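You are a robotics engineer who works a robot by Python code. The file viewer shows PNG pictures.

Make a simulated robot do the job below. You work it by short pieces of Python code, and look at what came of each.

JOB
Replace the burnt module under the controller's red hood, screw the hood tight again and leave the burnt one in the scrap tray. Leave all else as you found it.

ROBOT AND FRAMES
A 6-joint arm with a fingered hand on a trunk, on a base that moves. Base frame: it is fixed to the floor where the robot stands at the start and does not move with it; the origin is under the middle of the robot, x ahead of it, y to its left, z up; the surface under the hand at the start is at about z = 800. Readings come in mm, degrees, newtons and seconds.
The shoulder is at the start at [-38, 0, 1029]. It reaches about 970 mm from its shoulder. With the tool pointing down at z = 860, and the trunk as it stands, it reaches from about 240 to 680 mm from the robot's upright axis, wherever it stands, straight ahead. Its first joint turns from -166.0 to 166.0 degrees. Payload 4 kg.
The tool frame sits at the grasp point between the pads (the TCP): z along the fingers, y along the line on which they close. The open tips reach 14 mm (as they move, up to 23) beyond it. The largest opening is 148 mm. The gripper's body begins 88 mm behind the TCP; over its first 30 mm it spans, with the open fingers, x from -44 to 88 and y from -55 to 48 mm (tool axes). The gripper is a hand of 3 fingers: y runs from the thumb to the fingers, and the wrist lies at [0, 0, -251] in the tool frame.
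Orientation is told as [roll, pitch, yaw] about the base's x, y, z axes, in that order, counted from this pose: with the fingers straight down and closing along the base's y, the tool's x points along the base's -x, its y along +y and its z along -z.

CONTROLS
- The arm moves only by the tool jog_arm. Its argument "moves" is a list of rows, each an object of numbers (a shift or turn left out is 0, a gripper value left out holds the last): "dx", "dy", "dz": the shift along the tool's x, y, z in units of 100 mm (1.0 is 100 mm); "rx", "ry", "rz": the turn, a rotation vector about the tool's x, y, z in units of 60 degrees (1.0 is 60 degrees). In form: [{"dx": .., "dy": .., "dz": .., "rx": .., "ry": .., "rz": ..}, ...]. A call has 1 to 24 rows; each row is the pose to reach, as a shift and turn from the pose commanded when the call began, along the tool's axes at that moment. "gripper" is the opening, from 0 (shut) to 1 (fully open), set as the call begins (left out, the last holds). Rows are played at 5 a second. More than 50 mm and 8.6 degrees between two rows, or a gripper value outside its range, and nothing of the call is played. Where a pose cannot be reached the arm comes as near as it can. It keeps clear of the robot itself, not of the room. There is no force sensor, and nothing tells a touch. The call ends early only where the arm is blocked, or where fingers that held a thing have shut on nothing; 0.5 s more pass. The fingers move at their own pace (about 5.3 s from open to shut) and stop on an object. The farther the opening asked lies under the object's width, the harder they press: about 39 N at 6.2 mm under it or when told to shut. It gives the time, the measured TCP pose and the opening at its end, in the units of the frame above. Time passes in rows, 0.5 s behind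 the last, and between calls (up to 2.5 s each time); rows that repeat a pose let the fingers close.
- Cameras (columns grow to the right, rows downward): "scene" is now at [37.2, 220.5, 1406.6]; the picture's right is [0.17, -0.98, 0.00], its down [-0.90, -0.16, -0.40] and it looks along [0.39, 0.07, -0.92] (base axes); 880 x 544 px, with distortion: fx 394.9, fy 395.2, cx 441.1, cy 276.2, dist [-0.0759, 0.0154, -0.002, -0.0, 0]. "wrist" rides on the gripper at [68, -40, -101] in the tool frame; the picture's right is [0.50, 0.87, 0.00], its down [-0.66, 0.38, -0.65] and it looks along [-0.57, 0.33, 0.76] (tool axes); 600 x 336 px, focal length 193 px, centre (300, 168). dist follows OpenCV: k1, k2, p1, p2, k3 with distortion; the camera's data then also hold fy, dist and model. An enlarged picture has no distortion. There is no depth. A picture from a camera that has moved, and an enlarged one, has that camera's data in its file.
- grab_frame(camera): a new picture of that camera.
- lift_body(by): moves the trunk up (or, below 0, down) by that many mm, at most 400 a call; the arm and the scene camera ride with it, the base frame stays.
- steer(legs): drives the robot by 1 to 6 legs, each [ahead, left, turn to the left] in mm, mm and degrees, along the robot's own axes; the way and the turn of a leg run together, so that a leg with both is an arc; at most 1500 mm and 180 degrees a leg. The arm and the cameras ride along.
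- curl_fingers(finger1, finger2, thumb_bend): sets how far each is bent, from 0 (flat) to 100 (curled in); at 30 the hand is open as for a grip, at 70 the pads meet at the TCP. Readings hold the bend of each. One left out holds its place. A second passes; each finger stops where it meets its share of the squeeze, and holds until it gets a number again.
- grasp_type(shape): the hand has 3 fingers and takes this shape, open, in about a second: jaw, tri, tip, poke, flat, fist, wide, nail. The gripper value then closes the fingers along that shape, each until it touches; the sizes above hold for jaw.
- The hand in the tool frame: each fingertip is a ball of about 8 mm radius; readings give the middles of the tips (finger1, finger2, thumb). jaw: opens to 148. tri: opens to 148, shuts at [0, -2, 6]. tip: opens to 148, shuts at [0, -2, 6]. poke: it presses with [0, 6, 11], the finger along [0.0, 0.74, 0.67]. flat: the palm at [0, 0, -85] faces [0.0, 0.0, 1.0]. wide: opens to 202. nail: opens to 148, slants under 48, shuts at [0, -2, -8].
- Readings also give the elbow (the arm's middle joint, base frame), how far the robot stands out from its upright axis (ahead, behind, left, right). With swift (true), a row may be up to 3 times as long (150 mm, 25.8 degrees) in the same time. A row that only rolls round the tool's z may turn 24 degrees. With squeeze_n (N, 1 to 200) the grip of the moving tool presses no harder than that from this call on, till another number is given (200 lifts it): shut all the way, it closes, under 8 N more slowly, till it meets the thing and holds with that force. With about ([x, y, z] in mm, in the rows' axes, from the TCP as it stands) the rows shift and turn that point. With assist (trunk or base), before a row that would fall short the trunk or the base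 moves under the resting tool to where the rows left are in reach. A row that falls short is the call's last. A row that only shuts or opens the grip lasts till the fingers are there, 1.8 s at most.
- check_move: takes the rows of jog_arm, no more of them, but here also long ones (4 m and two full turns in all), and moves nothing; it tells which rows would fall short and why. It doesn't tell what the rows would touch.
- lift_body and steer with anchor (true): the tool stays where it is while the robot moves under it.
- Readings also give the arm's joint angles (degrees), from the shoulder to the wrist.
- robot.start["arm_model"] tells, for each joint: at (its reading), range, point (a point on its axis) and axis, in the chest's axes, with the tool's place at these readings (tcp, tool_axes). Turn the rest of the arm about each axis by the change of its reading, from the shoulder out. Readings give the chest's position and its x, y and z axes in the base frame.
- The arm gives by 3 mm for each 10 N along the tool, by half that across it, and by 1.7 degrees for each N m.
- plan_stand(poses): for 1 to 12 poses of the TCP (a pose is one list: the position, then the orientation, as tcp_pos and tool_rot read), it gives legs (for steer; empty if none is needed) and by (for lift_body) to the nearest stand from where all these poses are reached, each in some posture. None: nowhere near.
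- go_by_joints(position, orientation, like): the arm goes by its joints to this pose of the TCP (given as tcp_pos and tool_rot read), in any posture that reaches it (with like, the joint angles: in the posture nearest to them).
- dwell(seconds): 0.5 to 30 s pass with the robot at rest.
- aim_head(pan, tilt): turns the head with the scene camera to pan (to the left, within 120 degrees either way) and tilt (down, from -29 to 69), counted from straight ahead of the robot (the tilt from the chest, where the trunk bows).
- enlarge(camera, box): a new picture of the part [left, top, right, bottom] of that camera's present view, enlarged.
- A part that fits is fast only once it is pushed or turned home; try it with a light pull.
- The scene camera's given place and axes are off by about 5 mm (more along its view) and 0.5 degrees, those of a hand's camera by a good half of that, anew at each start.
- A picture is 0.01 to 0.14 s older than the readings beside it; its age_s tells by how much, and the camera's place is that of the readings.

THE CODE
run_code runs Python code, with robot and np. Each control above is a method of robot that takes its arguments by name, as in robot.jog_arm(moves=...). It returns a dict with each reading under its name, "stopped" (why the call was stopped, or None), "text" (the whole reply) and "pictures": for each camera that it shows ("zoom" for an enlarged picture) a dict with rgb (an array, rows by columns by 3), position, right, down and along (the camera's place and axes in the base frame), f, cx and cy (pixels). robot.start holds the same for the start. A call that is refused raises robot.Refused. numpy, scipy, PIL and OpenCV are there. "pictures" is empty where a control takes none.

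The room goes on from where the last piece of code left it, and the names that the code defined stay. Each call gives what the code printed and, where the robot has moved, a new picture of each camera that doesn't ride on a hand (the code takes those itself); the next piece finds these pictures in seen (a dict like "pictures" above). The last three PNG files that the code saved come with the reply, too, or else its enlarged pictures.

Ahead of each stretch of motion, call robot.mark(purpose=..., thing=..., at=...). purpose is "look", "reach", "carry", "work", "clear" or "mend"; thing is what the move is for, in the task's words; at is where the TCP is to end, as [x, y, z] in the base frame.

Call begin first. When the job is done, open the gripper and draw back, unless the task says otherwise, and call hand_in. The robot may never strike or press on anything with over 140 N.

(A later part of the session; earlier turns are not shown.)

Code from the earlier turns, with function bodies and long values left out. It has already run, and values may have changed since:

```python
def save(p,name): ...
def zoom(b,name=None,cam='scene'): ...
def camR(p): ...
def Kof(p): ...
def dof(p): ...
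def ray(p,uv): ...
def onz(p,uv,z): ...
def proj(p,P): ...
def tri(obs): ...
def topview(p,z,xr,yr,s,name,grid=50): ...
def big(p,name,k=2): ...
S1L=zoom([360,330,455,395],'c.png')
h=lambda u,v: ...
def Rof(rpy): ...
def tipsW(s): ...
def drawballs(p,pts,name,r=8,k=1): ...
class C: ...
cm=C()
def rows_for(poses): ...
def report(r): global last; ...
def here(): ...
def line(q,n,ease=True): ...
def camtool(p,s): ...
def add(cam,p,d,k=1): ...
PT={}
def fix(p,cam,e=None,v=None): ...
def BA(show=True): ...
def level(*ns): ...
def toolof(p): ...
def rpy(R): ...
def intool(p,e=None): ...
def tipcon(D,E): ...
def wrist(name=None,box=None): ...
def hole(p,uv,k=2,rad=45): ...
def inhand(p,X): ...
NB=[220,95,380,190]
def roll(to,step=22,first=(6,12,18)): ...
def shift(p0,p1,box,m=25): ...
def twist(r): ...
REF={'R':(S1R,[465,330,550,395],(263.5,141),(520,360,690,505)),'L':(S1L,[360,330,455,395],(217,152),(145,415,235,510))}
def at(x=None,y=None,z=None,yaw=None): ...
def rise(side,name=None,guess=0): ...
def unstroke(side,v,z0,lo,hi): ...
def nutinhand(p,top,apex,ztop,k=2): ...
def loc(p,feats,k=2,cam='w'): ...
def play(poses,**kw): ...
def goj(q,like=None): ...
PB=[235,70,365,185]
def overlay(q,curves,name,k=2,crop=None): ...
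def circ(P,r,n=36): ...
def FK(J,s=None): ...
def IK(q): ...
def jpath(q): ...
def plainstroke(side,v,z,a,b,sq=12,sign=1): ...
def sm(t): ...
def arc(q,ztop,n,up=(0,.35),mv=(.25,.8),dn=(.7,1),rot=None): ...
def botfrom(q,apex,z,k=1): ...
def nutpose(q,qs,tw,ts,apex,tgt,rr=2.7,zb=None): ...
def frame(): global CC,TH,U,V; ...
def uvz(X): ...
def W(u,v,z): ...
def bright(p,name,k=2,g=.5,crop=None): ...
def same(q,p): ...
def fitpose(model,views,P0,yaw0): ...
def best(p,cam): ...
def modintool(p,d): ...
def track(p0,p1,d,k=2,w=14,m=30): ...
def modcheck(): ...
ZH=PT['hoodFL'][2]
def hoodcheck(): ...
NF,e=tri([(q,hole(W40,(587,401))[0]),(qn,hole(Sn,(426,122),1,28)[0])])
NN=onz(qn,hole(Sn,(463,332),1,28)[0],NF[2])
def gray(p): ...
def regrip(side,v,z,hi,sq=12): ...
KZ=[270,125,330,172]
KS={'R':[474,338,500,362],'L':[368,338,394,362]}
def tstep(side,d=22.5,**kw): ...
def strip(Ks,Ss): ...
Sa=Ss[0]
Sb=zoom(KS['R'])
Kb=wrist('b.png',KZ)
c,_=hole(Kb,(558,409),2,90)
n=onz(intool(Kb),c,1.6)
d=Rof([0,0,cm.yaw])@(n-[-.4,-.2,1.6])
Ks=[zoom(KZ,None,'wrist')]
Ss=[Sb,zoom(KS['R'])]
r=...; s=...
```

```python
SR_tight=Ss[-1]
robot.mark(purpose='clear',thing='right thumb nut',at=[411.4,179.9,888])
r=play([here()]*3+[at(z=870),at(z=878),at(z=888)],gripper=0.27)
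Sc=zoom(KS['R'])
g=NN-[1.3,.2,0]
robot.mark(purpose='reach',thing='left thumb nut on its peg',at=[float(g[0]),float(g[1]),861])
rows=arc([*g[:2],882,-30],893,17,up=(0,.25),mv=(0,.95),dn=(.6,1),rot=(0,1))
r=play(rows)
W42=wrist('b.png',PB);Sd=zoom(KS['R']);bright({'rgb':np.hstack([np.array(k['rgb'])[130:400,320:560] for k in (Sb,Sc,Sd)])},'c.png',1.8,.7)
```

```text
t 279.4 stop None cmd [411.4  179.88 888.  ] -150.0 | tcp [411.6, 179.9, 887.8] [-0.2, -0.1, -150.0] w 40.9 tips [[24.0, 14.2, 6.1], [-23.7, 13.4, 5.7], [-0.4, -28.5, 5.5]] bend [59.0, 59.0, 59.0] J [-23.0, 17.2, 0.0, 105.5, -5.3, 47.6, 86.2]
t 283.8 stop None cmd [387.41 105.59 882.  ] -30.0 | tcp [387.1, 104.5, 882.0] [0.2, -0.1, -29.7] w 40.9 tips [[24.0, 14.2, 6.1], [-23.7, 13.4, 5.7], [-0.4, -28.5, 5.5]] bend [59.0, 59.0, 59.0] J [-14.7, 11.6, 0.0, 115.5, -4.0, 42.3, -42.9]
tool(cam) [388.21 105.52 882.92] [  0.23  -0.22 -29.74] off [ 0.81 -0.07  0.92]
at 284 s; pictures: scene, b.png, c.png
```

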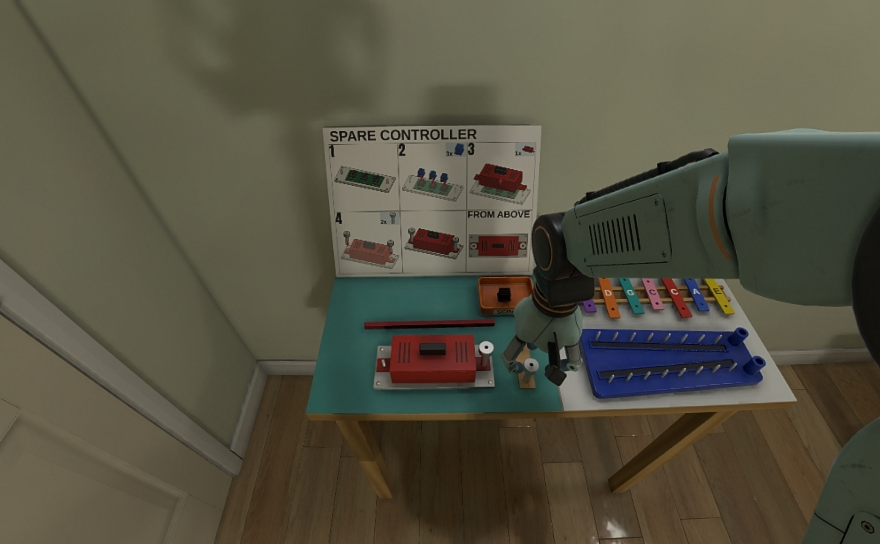

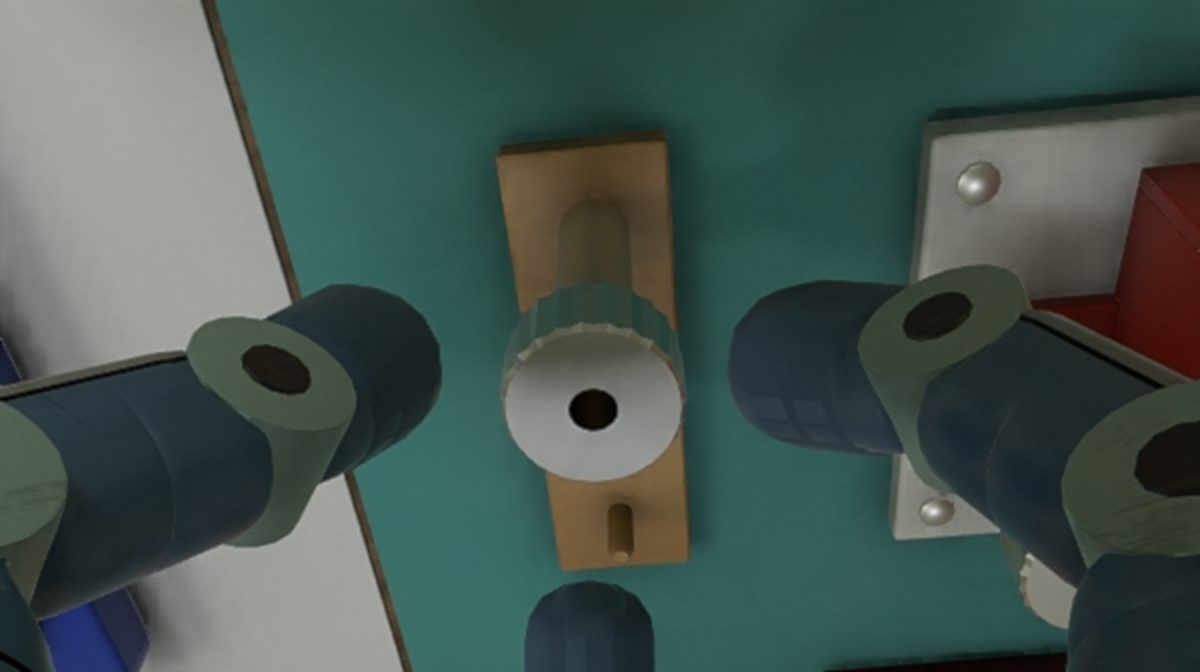

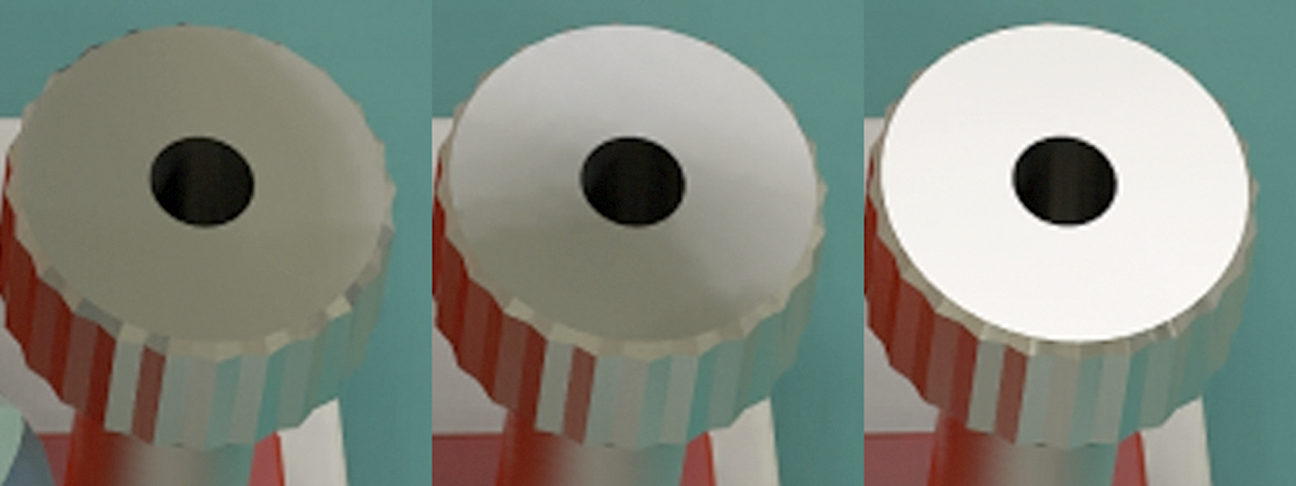

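```python
q=loc(W42,{'rivFR':(979,183),'rivBR':(936,511),'pegF_top':(621,555),'woodBL':(689,560),'woodBR':(561,570)})
N2=onz(q,hole(W42,(593,410))[0],NF[2]);print(N2,NN)
g=(N2*.7+NN*.3)+[0,0,1.2]-(q['toolP']-cm.P)-Rof([0,0,cm.yaw])@[-.4,0,0];print(g)
r=play(line([*g,-30],4))
r=play([here()],gripper=0,squeeze_n=12);print(twist(r));assert 17<r['width']<25
robot.mark(purpose='carry',thing='left thumb nut onto its stud',at=[395.2,355.3,872])
r=play([here()+[0,0,d,0] for d in (3,9,18,30)])
g=PT['studL']+[-1.4,-.2,56.7+7]
rows=arc([*g,122],945,24,up=(-.06,.26),mv=(.16,.8),dn=(.72,1),rot=(0,.92));print(np.array(rows)[[0,3,4,5,6,7,17,18,19,20]])
r=play(rows)
W43=wrist('b.png',PB);S43=zoom([345,320,430,395],'c.png')
```

```text
loc [-0.38 -0.42 -1.24 -0.    0.07 -0.02] res 0.89 tool [387.71 105.07 881.58] [  0.19  -0.16 -29.76] off [ 0.3  -0.52 -0.42]
[388.61 105.66 860.07] [388.71 105.79 860.07]
[387.99 106.42 861.69]
t 284.8 stop None cmd [387.99 106.42 861.69] -30.0 | tcp [388.4, 105.7, 861.1] [0.1, -0.3, -29.9] w 40.9 tips [[24.0, 14.2, 6.1], [-23.7, 13.4, 5.7], [-0.4, -28.5, 5.5]] bend [59.0, 59.0, 59.0] J [-14.7, 14.0, 0.0, 116.1, -4.2, 39.4, -42.5]
t 286.5 stop None cmd [387.99 106.42 861.69] -30.0 | tcp [388.4, 105.7, 861.4] [0.1, -0.3, -29.9] w 21.4 tips [[14.6, 8.5, 4.9], [-16.5, 9.5, 5.0], [0.1, -15.4, 5.8]] bend [65.0, 65.0, 65.0] J [-14.7, 13.9, 0.0, 116.1, -4.2, 39.4, -42.5]
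[-3.33  1.5   2.46]
t 287.7 stop None cmd [387.99 106.42 891.69] -30.0 | tcp [386.3, 105.3, 890.5] [0.1, -0.3, -29.8] w 21.4 tips [[14.6, 8.5, 4.9], [-14.9, 9.1, 5.2], [0.1, -15.4, 5.8]] bend [65.0, 65.0, 65.0] J [-14.8, 10.8, 0.0, 115.0, -3.9, 43.7, -42.7]
[[387.99 106.42 904.41 -24.91]
 [388.   106.5  934.04  -6.78]
 [388.09 110.46 941.28   0.05]
 [388.31 119.79 944.85   7.18]
 [388.63 133.67 945.    14.58]
 [389.04 151.27 945.    22.17]
 [393.69 350.84 943.22  98.24]
 [393.79 355.03 935.92 104.74]
 [393.79 355.16 925.01 110.84]
 [393.79 355.16 912.7  116.48]]
t 292.7 stop None cmd [393.79 355.16 889.31] 122.0 | tcp [392.9, 353.8, 888.0] [-0.1, 0.0, 121.9] w 21.4 tips [[16.4, 8.7, 5.0], [-14.9, 9.1, 5.2], [0.1, -15.4, 5.8]] bend [65.0, 65.0, 65.0] J [-41.3, 28.4, 0.0, 88.5, -8.6, 55.2, -166.2]
tool(cam) [395.84 354.54 888.16] [ -0.1    0.06 121.88] off [ 2.05 -0.62 -1.14]
at 293 s; pictures: scene, b.png, c.png
```

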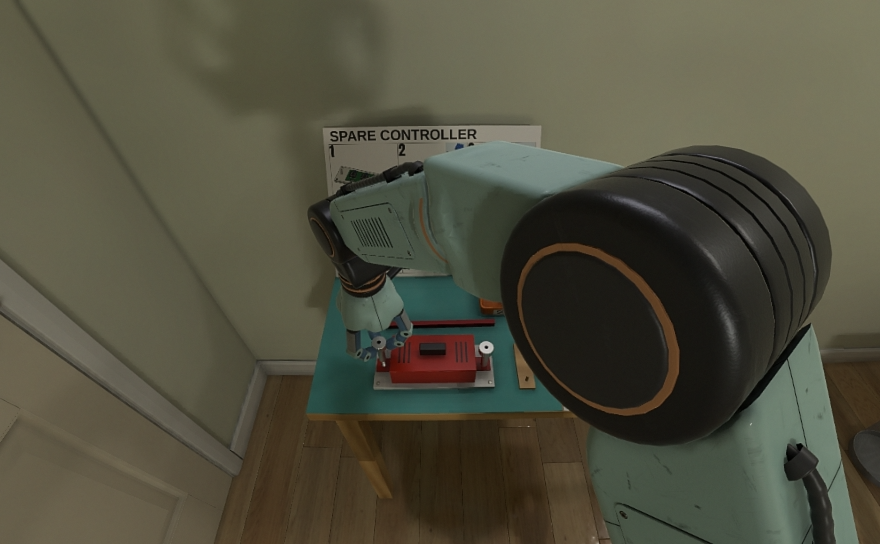

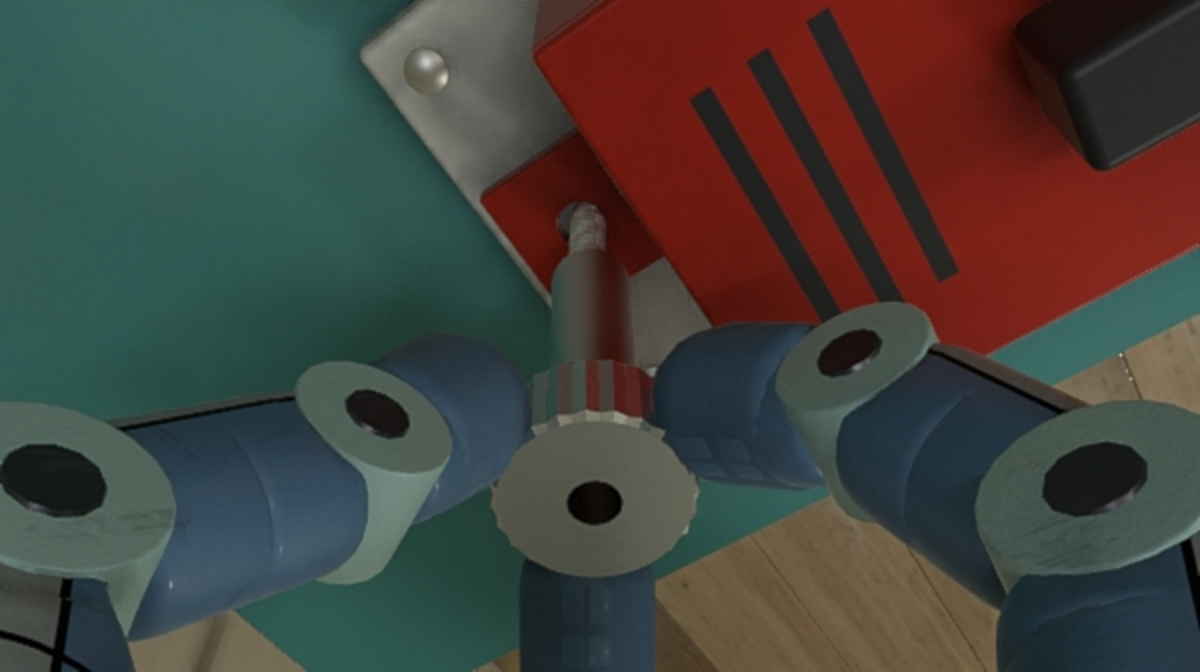

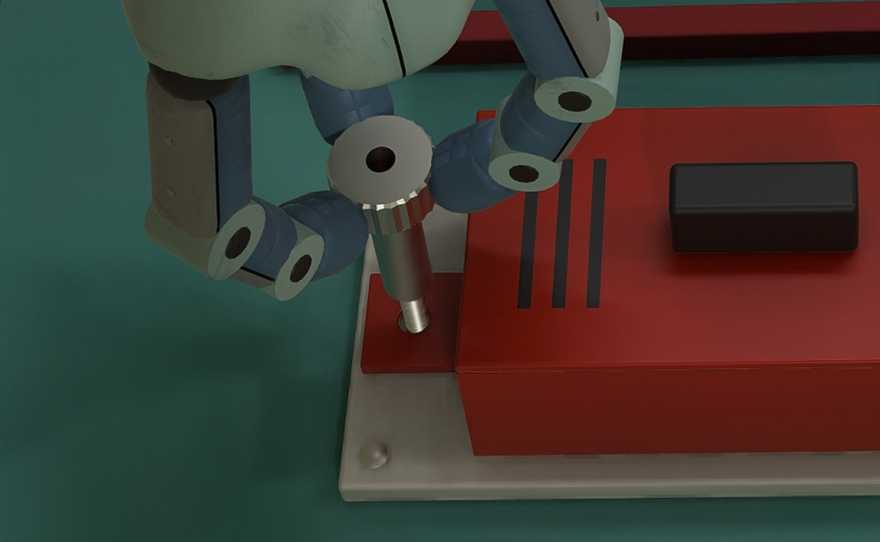

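```python
qs=loc(S43,{'rivFL':(373.5,453.5)},1,'s')
PT['vA']=onz(qs,(599,307),ZH+.1);PT['vB']=onz(qs,(606.5,159),ZH+.1);print(uvz(PT['vA']),uvz(PT['vB']))
q=loc(W43,{'rivBL':(426.5,71),'vA':(959,272),'vB':(828,8)})
top,bot=nutpose(q,qs,(594,502),(380,159),(590,248),PT['studL'],3,810.2)
```

```text
loc [-0.13  0.01 -0.06 -0.    0.02  0.  ] res 0.04
[-19.16  39.58 849.78] [ 20.99  39.54 849.78]
loc [-0.52  0.41 -0.38  0.06  0.05  0.07] res 2.25 tool [395.18 354.98 887.89] [ -0.09  -0.03 121.95] off [ 1.39 -0.18 -1.41]
top [393.8  354.78 886.4 ] [0.05, 0.05] in tool [-0.56  1.28  1.49] bot [395.15 355.17 830.9 ] target [395.19 355.36 825.61] corr [ 0.04  0.19 -5.29]
at 293 s; pictures: a.png
```

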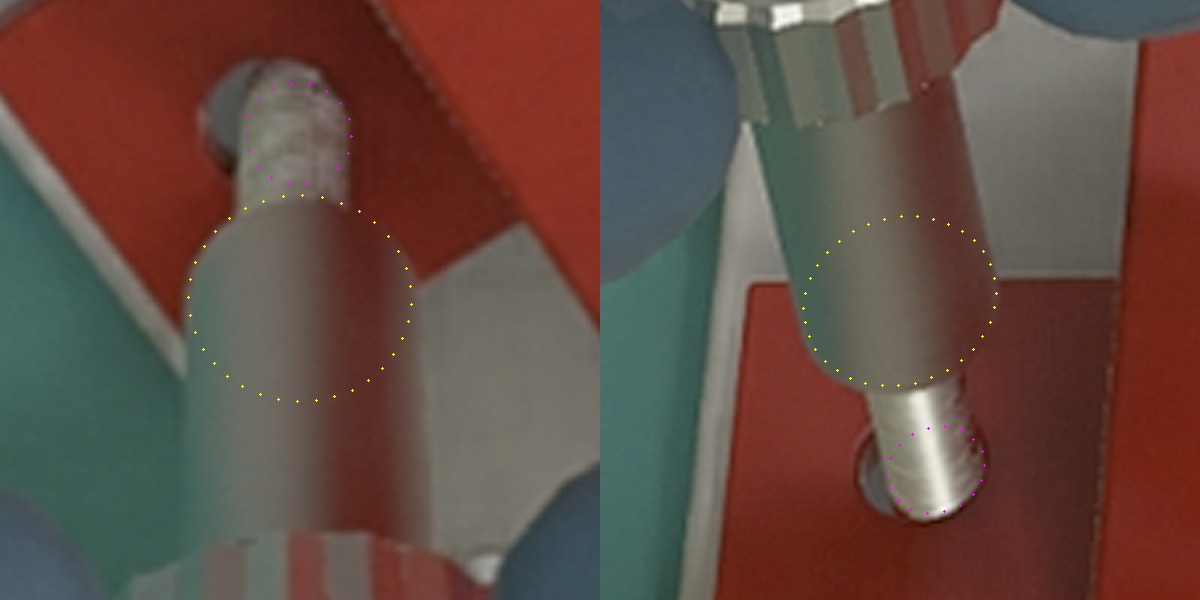

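```python
a=here()+[0,.25,0,0]
r=play([a+[k*.7,k*.2,-d,0] for d,k in ((2,0),(4,0),(6,0),(8,0),(10.5,.2),(13,.5),(15,.8),(16.5,1),(17.6,1))])
REF['L']=(S1L,[360,330,455,395],(217,152),(140,420,260,510))
v=rise('L','c.png',4.2);assert 3<v<5.3
robot.mark(purpose='work',thing='screw left thumb nut down',at=[395.2,355.3,868])
b=here()+[-.6,-.3,-1.2,0]
r=play([b]+[[*b[:3],q[3]] for q in roll(-211)]);print(twist(r));v=rise('L','a.png',3.2);wrist('b.png',NB);
```

```text
t 294.9 stop None cmd [394.49 355.61 871.71] 122.0 | tcp [394.3, 355.6, 871.2] [-0.1, 0.0, 121.9] w 21.4 tips [[15.7, 7.1, 5.1], [-14.6, 7.9, 5.1], [-0.1, -16.9, 5.4]] bend [65.0, 65.0, 64.0] J [-41.1, 29.9, 0.0, 89.1, -8.8, 53.1, -166.0]
rise 3.92 side px -0.1 shift [-0.25  0.86] 1.0 741 747
t 298.9 stop None cmd [393.89 355.31 870.51] -211.0 | tcp [393.9, 355.9, 869.8] [0.2, -0.1, 149.0] w 21.4 tips [[15.7, 7.1, 5.1], [-15.9, 9.0, 4.7], [-0.1, -16.9, 5.4]] bend [65.0, 65.0, 64.0] J [-41.1, 30.1, 0.0, 88.9, -8.8, 53.4, 166.8]
[-5.   -0.39  0.  ]
rise 3.04 side px 0.11 shift [-0.17  0.7 ] 1.0 741 736
tool(cam) [395.05 355.72 870.62] [  0.15  -0.1  148.94] off [1.16 0.41 0.11]
at 299 s; pictures: scene, c.png, a.png, b.png
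```

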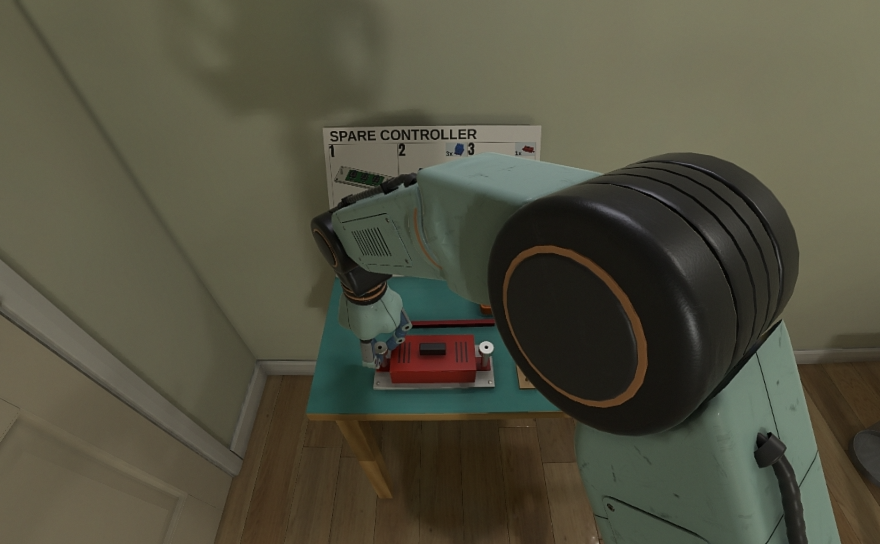

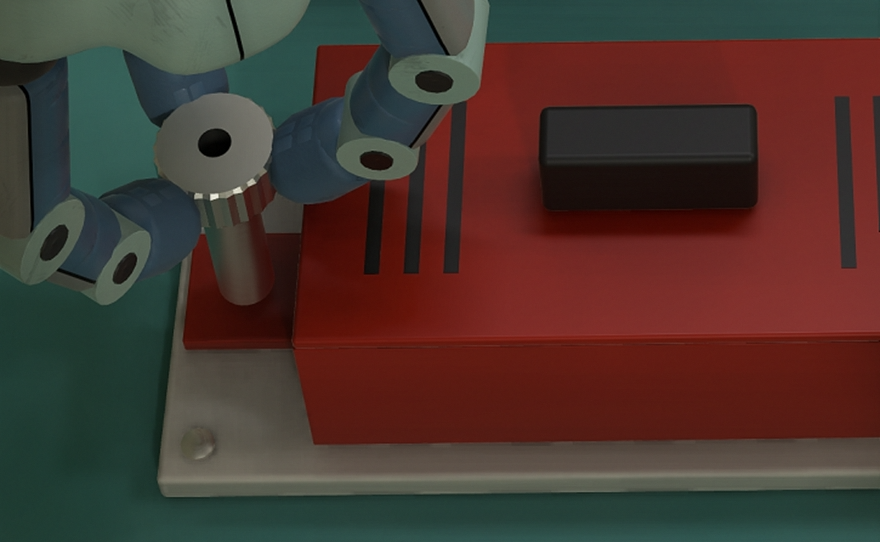

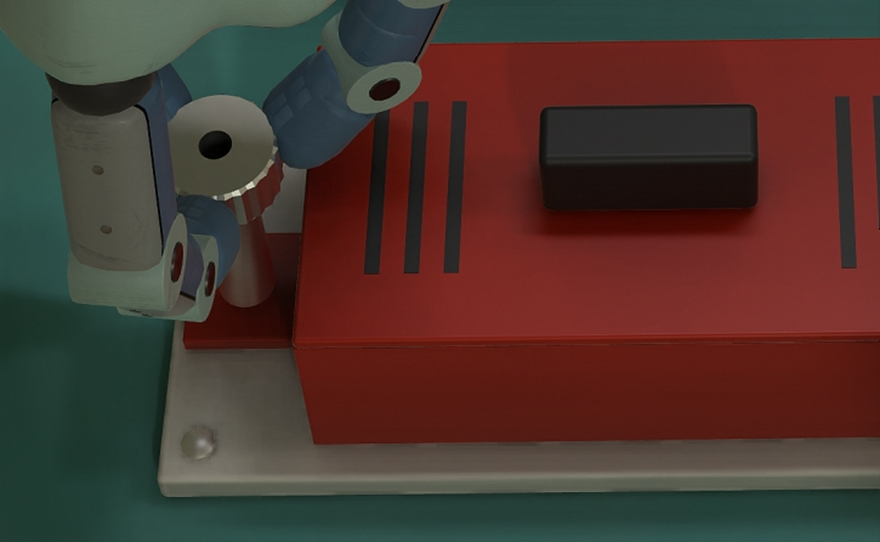

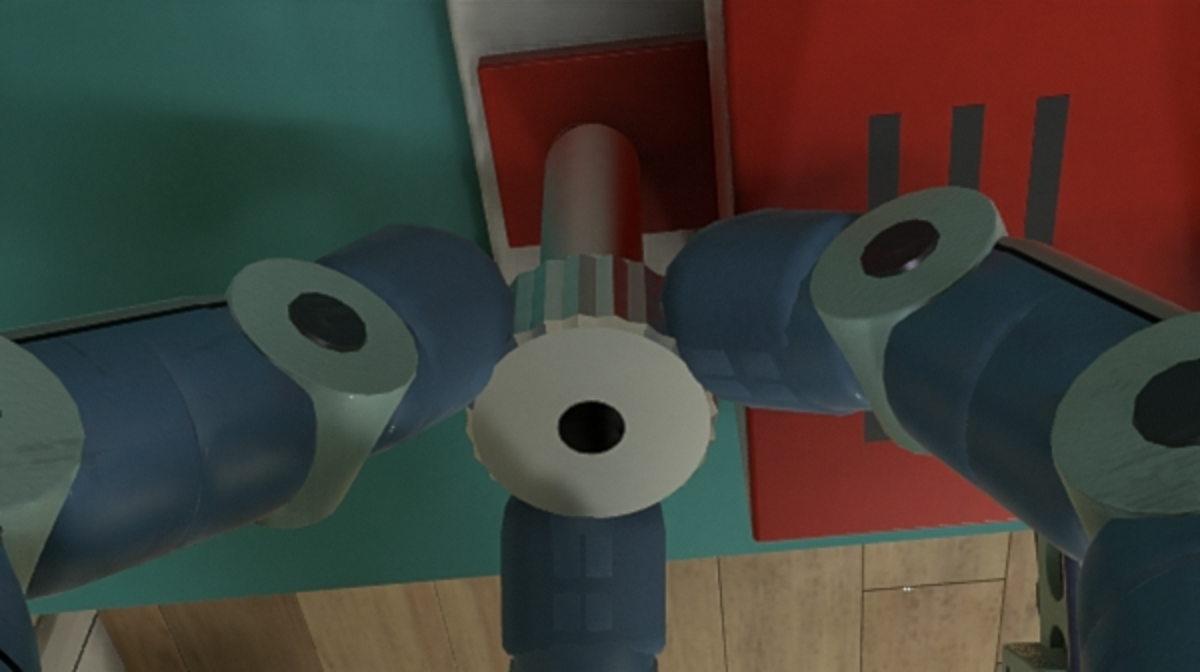

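```python
for i in range(3):
    v0=v;v=regrip('L',v,867.0+v-.6,123);assert abs(v-v0)<.35
    r=play(roll(-212));print(twist(r));assert abs(twist(r)).max()<10;v-=.93
v=regrip('L',v,866.9,123,15)
```

```text
t 303.6 stop None cmd [393.89 355.31 869.44] 123.0 | tcp [393.4, 355.2, 868.9] [0.1, 0.3, 123.2] w 35.2 tips [[22.6, 11.6, 6.3], [-21.6, 12.4, 5.7], [-0.7, -24.8, 5.5]] bend [61.0, 61.0, 60.0] J [-41.1, 30.2, 0.0, 89.0, -9.0, 53.2, -167.1]
t 304.8 stop None cmd [393.89 355.31 869.44] 123.0 | tcp [393.4, 355.0, 868.7] [0.2, 0.2, 123.0] w 21.3 tips [[16.1, 9.4, 5.2], [-14.9, 8.7, 5.6], [0.1, -17.7, 5.9]] bend [65.0, 65.0, 64.0] J [-41.1, 30.1, 0.0, 89.0, -9.0, 53.1, -166.9]
rise 3.11 side px -0.22 shift [-0.22  0.42] 1.0 741 742
t 308.6 stop None cmd [393.89 355.31 869.44] -212.0 | tcp [395.0, 353.9, 868.0] [0.1, 0.1, 147.8] w 22.0 tips [[16.1, 7.7, 5.1], [-14.9, 8.7, 5.6], [-0.3, -16.4, 5.2]] bend [65.0, 65.0, 64.0] J [-41.1, 30.1, 0.0, 89.2, -8.9, 53.0, 168.2]
[-4.02  0.21 -2.1 ]
t 313.3 stop None cmd [393.89 355.31 868.58] 123.0 | tcp [395.3, 354.4, 868.0] [0.1, 0.1, 123.2] w 34.9 tips [[21.8, 11.7, 6.6], [-21.4, 13.2, 5.0], [0.0, -25.4, 6.5]] bend [61.0, 61.0, 60.0] J [-41.1, 30.3, 0.0, 89.0, -8.9, 53.1, -167.1]
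t 314.7 stop None cmd [393.89 355.31 868.58] 123.0 | tcp [395.3, 354.2, 867.8] [0.1, 0.1, 122.8] w 20.6 tips [[16.2, 8.7, 6.4], [-15.2, 9.2, 5.0], [0.6, -17.2, 6.9]] bend [65.0, 65.0, 64.0] J [-41.1, 30.3, 0.0, 89.0, -8.9, 53.1, -166.9]
rise 2.16 side px 0.04 shift [-0.54  0.63] 1.0 741 743
t 318.6 stop None cmd [393.89 355.31 868.58] -212.0 | tcp [392.9, 354.8, 867.5] [0.1, -0.1, 147.5] w 19.9 tips [[14.9, 8.7, 5.9], [-15.2, 9.2, 5.0], [0.6, -17.2, 6.9]] bend [65.0, 65.0, 64.0] J [-41.0, 30.2, 0.0, 89.2, -8.7, 52.9, 168.3]
[-0.23 -0.37  1.64]
t 323.3 stop None cmd [393.89 355.31 867.63] 123.0 | tcp [392.5, 354.6, 867.9] [0.0, 0.0, 123.1] w 34.8 tips [[22.2, 13.6, 4.6], [-20.8, 12.3, 5.7], [-0.4, -25.7, 4.8]] bend [61.0, 61.0, 61.0] J [-41.0, 30.1, 0.0, 89.3, -8.8, 52.8, -167.2]
t 324.5 stop None cmd [393.89 355.31 867.63] 123.0 | tcp [393.0, 354.8, 867.7] [-0.1, -0.1, 122.8] w 20.4 tips [[16.5, 8.9, 4.4], [-14.8, 7.9, 6.0], [-0.1, -17.8, 5.7]] bend [65.0, 65.0, 65.0] J [-41.0, 30.2, 0.0, 89.3, -8.8, 52.8, -166.9]
rise 1.17 side px 0.03 shift [0.07 0.77] 1.0 741 740
t 328.4 stop None cmd [393.89 355.31 867.63] -212.0 | tcp [394.7, 355.8, 866.8] [-0.2, -0.2, 147.9] w 20.5 tips [[16.5, 8.9, 4.4], [-14.2, 9.8, 5.2], [0.3, -16.7, 5.6]] bend [65.0, 65.0, 65.0] J [-41.0, 30.1, 0.0, 89.4, -8.5, 52.6, 167.8]
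[-2.23 -1.22 -1.87]
t 333.1 stop None cmd [393.89 355.31 866.9 ] 123.0 | tcp [394.4, 355.3, 866.9] [0.1, -0.3, 123.4] w 35.4 tips [[21.0, 12.8, 5.2], [-20.6, 11.9, 4.4], [-0.2, -25.3, 5.9]] bend [61.0, 61.0, 60.0] J [-40.9, 30.2, 0.0, 89.3, -8.5, 52.7, -167.8]
t 334.4 stop None cmd [393.89 355.31 866.9 ] 123.0 | tcp [394.8, 355.7, 866.6] [-0.1, -0.3, 123.1] w 21.6 tips [[15.8, 8.5, 4.8], [-15.4, 7.6, 5.3], [-0.1, -17.4, 5.7]] bend [65.0, 66.0, 64.0] J [-40.9, 30.2, 0.0, 89.3, -8.5, 52.6, -167.5]
rise 0.28 side px 0.06 shift [0.06 0.67] 1.0 741 737
at 335 s; pictures: scene, a.png
```

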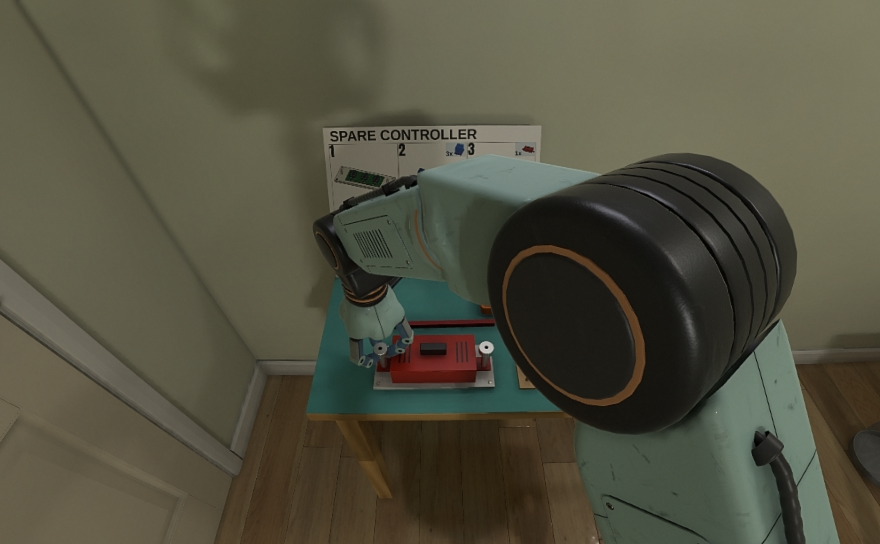

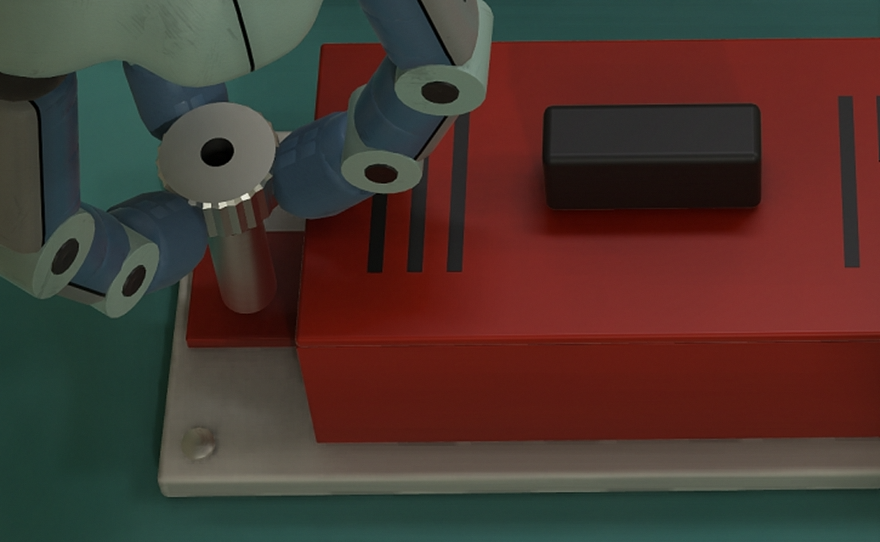

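```python
robot.mark(purpose='work',thing='tighten left thumb nut',at=[395.2,355.3,867])
Ks=[zoom(KZ,None,'wrist')];Ss=[zoom(KS['L'])]
r=play(roll(3));print(twist(r));v=rise('L','a.png',0);Ks.append(zoom(KZ,None,'wrist'));Ss.append(zoom(KS['L']))
if abs(twist(r).mean())<6:
    for i in range(2):
        r,k,s=tstep('L',20);Ks.append(k);Ss.append(s)
        if abs(twist(r).mean())>6:break
strip(Ks,Ss)
```

```text
t 337.4 stop None cmd [393.89 355.31 866.9 ] 3.0 | tcp [395.4, 354.6, 866.5] [-0.1, 0.0, 2.5] w 21.4 tips [[15.8, 8.5, 4.8], [-14.2, 10.0, 5.1], [0.0, -16.8, 5.1]] bend [65.0, 66.0, 65.0] J [-41.0, 30.3, 0.0, 89.1, -9.0, 52.9, -46.7]
[-2.54 -2.63 -1.76]
rise -0.03 side px -0.04 shift [-1.09  1.51] 1.0 741 735
t 338.4 stop None cmd [393.89 355.31 866.9 ] -17.0 | tcp [394.9, 354.3, 866.4] [-0.3, -0.1, -17.3] w 21.4 tips [[15.3, 10.0, 5.3], [-14.0, 8.8, 4.8], [-0.2, -14.9, 5.0]] bend [65.0, 66.0, 65.0] J [-41.0, 30.3, 0.0, 89.2, -9.2, 52.9, -26.6]
twist [ 0.22  2.43 -2.  ] 0.2 yaw lag -0.3
t 339.3 stop None cmd [393.89 355.31 866.9 ] -37.0 | tcp [393.5, 354.1, 867.0] [-0.1, 0.1, -37.1] w 21.2 tips [[16.7, 9.3, 4.6], [-13.4, 11.3, 5.2], [-0.2, -14.9, 5.0]] bend [65.0, 66.0, 65.0] J [-40.8, 30.3, 0.0, 89.3, -8.6, 52.7, -7.3]
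twist [-4.72 -3.07 -4.2 ] -4.0 yaw lag -0.1
at 339 s; pictures: scene, a.png, b.png, c.png
```

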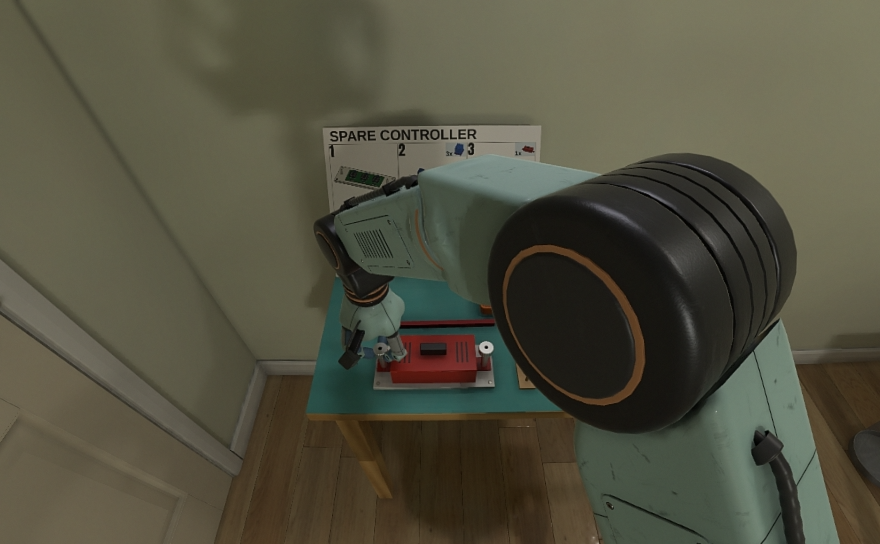

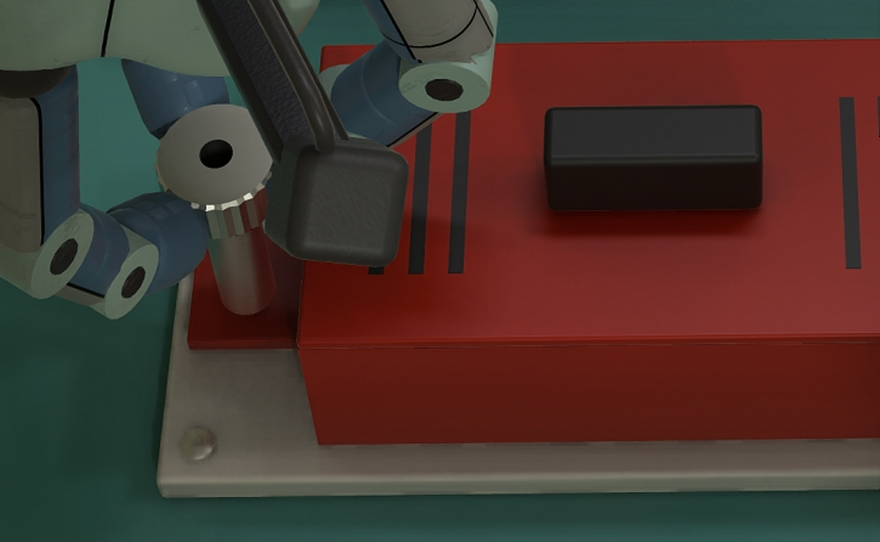

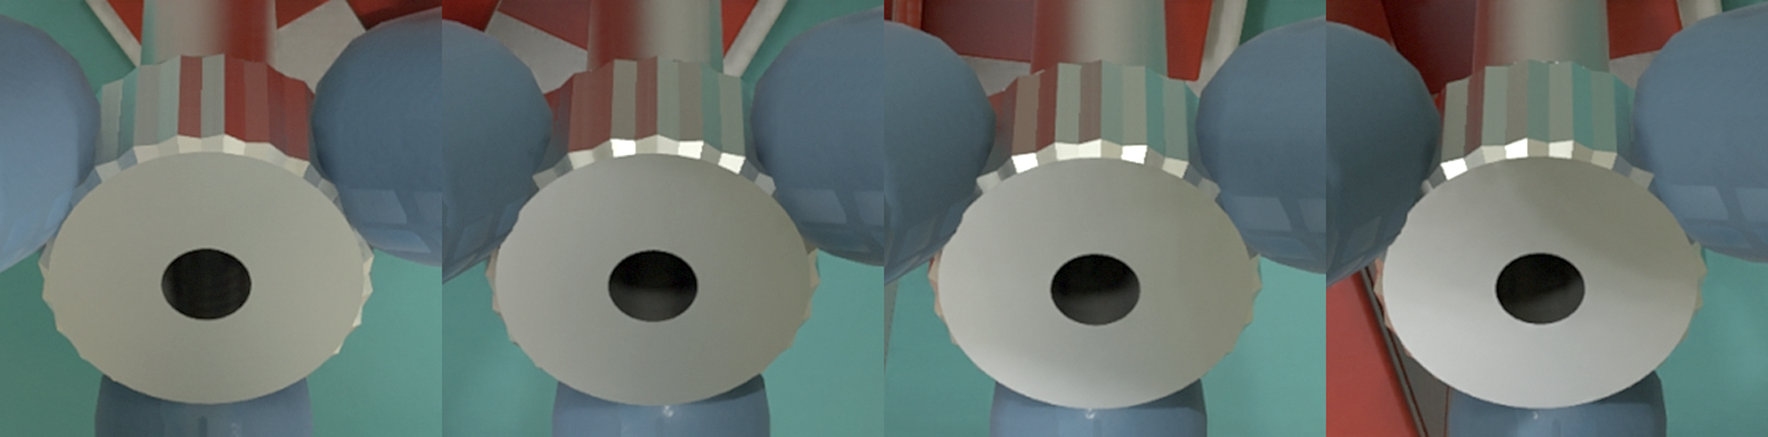

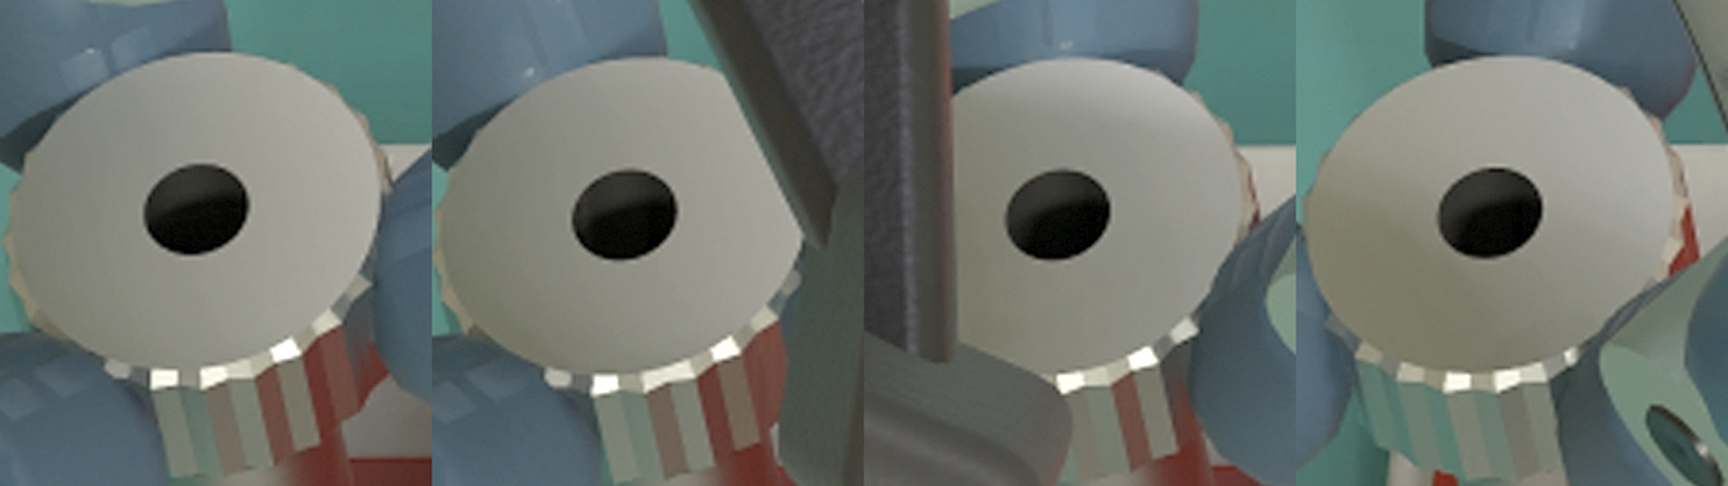

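```python
Ks=Ks[-1:];Ss=Ss[-1:]
for i in range(2):
    r,k,s=tstep('L',10);Ks.append(k);Ss.append(s)
    if abs(twist(r).mean())>9:break
strip(Ks,Ss)
```

```text
t 340.4 stop None cmd [393.89 355.31 866.9 ] -47.0 | tcp [394.5, 352.9, 866.9] [-0.1, 0.1, -47.3] w 21.4 tips [[14.3, 10.0, 5.4], [-14.3, 10.1, 4.5], [-0.2, -14.9, 5.0]] bend [65.0, 65.0, 65.0] J [-40.9, 30.2, 0.0, 89.4, -8.7, 52.6, 2.9]
twist [-0.08 -0.45 -0.46] -0.3 yaw lag -0.3
t 341.4 stop None cmd [393.89 355.31 866.9 ] -57.0 | tcp [394.2, 353.1, 866.6] [-0.1, -0.1, -57.1] w 21.1 tips [[14.3, 10.0, 5.4], [-14.3, 10.1, 4.5], [-0.2, -14.9, 5.0]] bend [65.0, 65.0, 65.0] J [-41.0, 30.2, 0.0, 89.5, -9.0, 52.6, 13.1]
twist [-0.08 -0.45 -0.46] -0.3 yaw lag -0.1
at 341 s; pictures: scene, b.png, c.png
```

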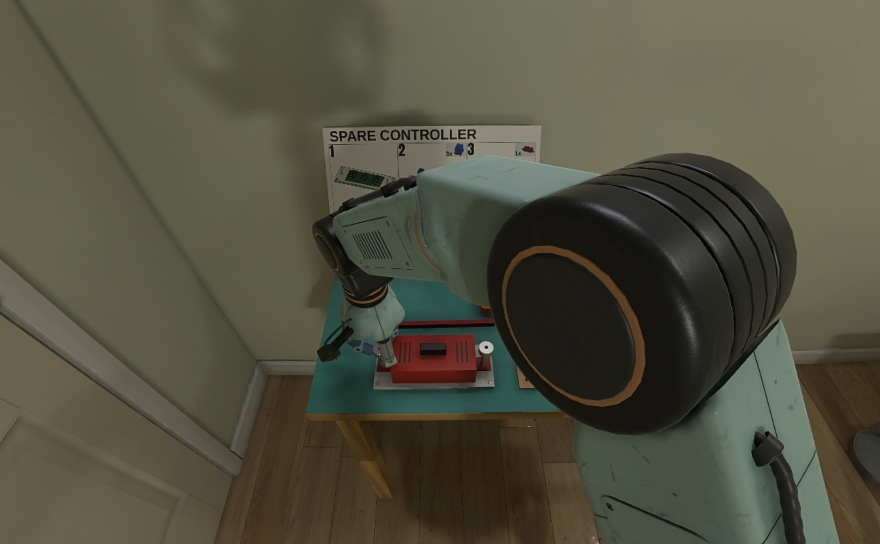

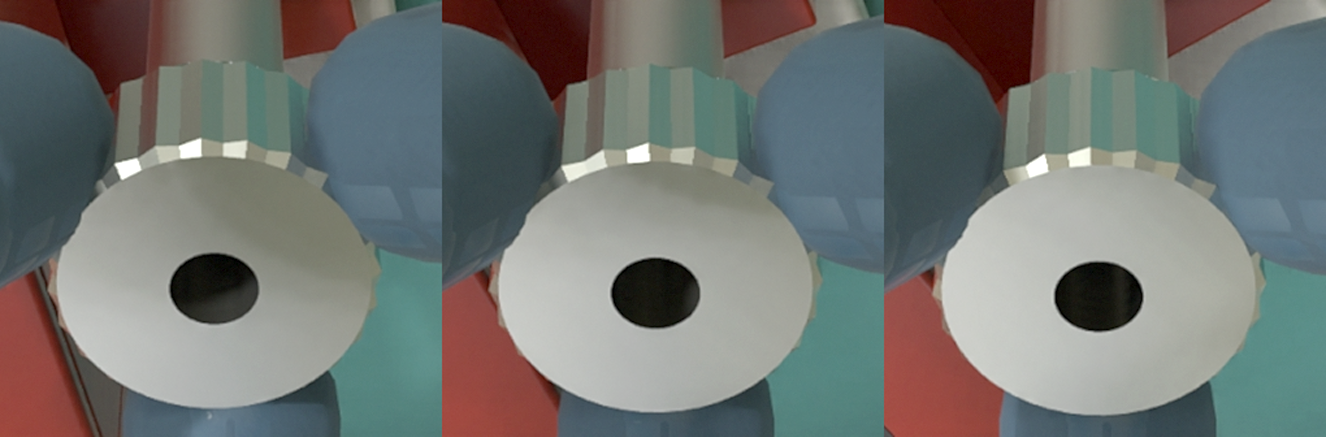

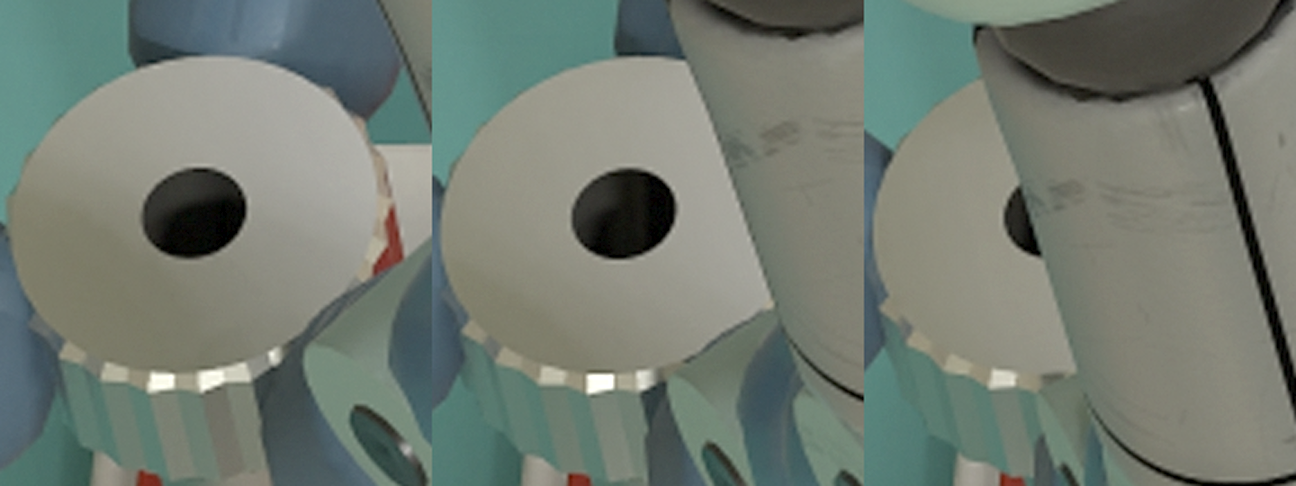

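```python
Ks=Ks[-1:];Ss=Ss[-1:]
for d in (20,20,10):
    r,k,s=tstep('L',d);Ks.append(k);Ss.append(s)
    if abs(twist(r).mean())>6:break
strip(Ks,Ss)
```

```text
t 342.4 stop None cmd [393.89 355.31 866.9 ] -77.0 | tcp [393.7, 355.9, 864.6] [-0.2, -0.1, -77.0] w 20.8 tips [[14.3, 10.0, 5.4], [-13.8, 10.9, 4.7], [-0.2, -14.9, 5.0]] bend [65.0, 65.0, 65.0] J [-41.0, 30.3, 0.0, 89.2, -8.8, 52.8, 32.8]
twist [-0.6  -2.63 -1.02] -1.4 yaw lag 0.0
t 343.5 stop None cmd [393.89 355.31 866.9 ] -97.0 | tcp [393.9, 353.9, 867.0] [0.0, -0.2, -96.9] w 20.8 tips [[10.5, 14.7, 4.0], [-13.7, 12.0, 4.9], [-0.1, -17.2, 4.9]] bend [66.0, 65.0, 65.0] J [-41.2, 30.3, 0.0, 89.2, -9.1, 52.8, 53.0]
twist [14.83 -5.03  2.81] 4.2 yaw lag 0.1
t 344.5 stop None cmd [393.89 355.31 866.9 ] -107.0 | tcp [395.3, 355.8, 866.7] [0.1, 0.0, -106.6] w 21.1 tips [[12.3, 12.5, 5.1], [-13.0, 11.8, 5.0], [-0.1, -17.2, 4.9]] bend [66.0, 65.0, 64.0] J [-41.0, 30.3, 0.0, 89.2, -8.9, 52.6, 62.5]
twist [ 8.88 -6.53  0.49] 0.9 yaw lag 0.4
at 345 s; pictures: scene, b.png, c.png
```

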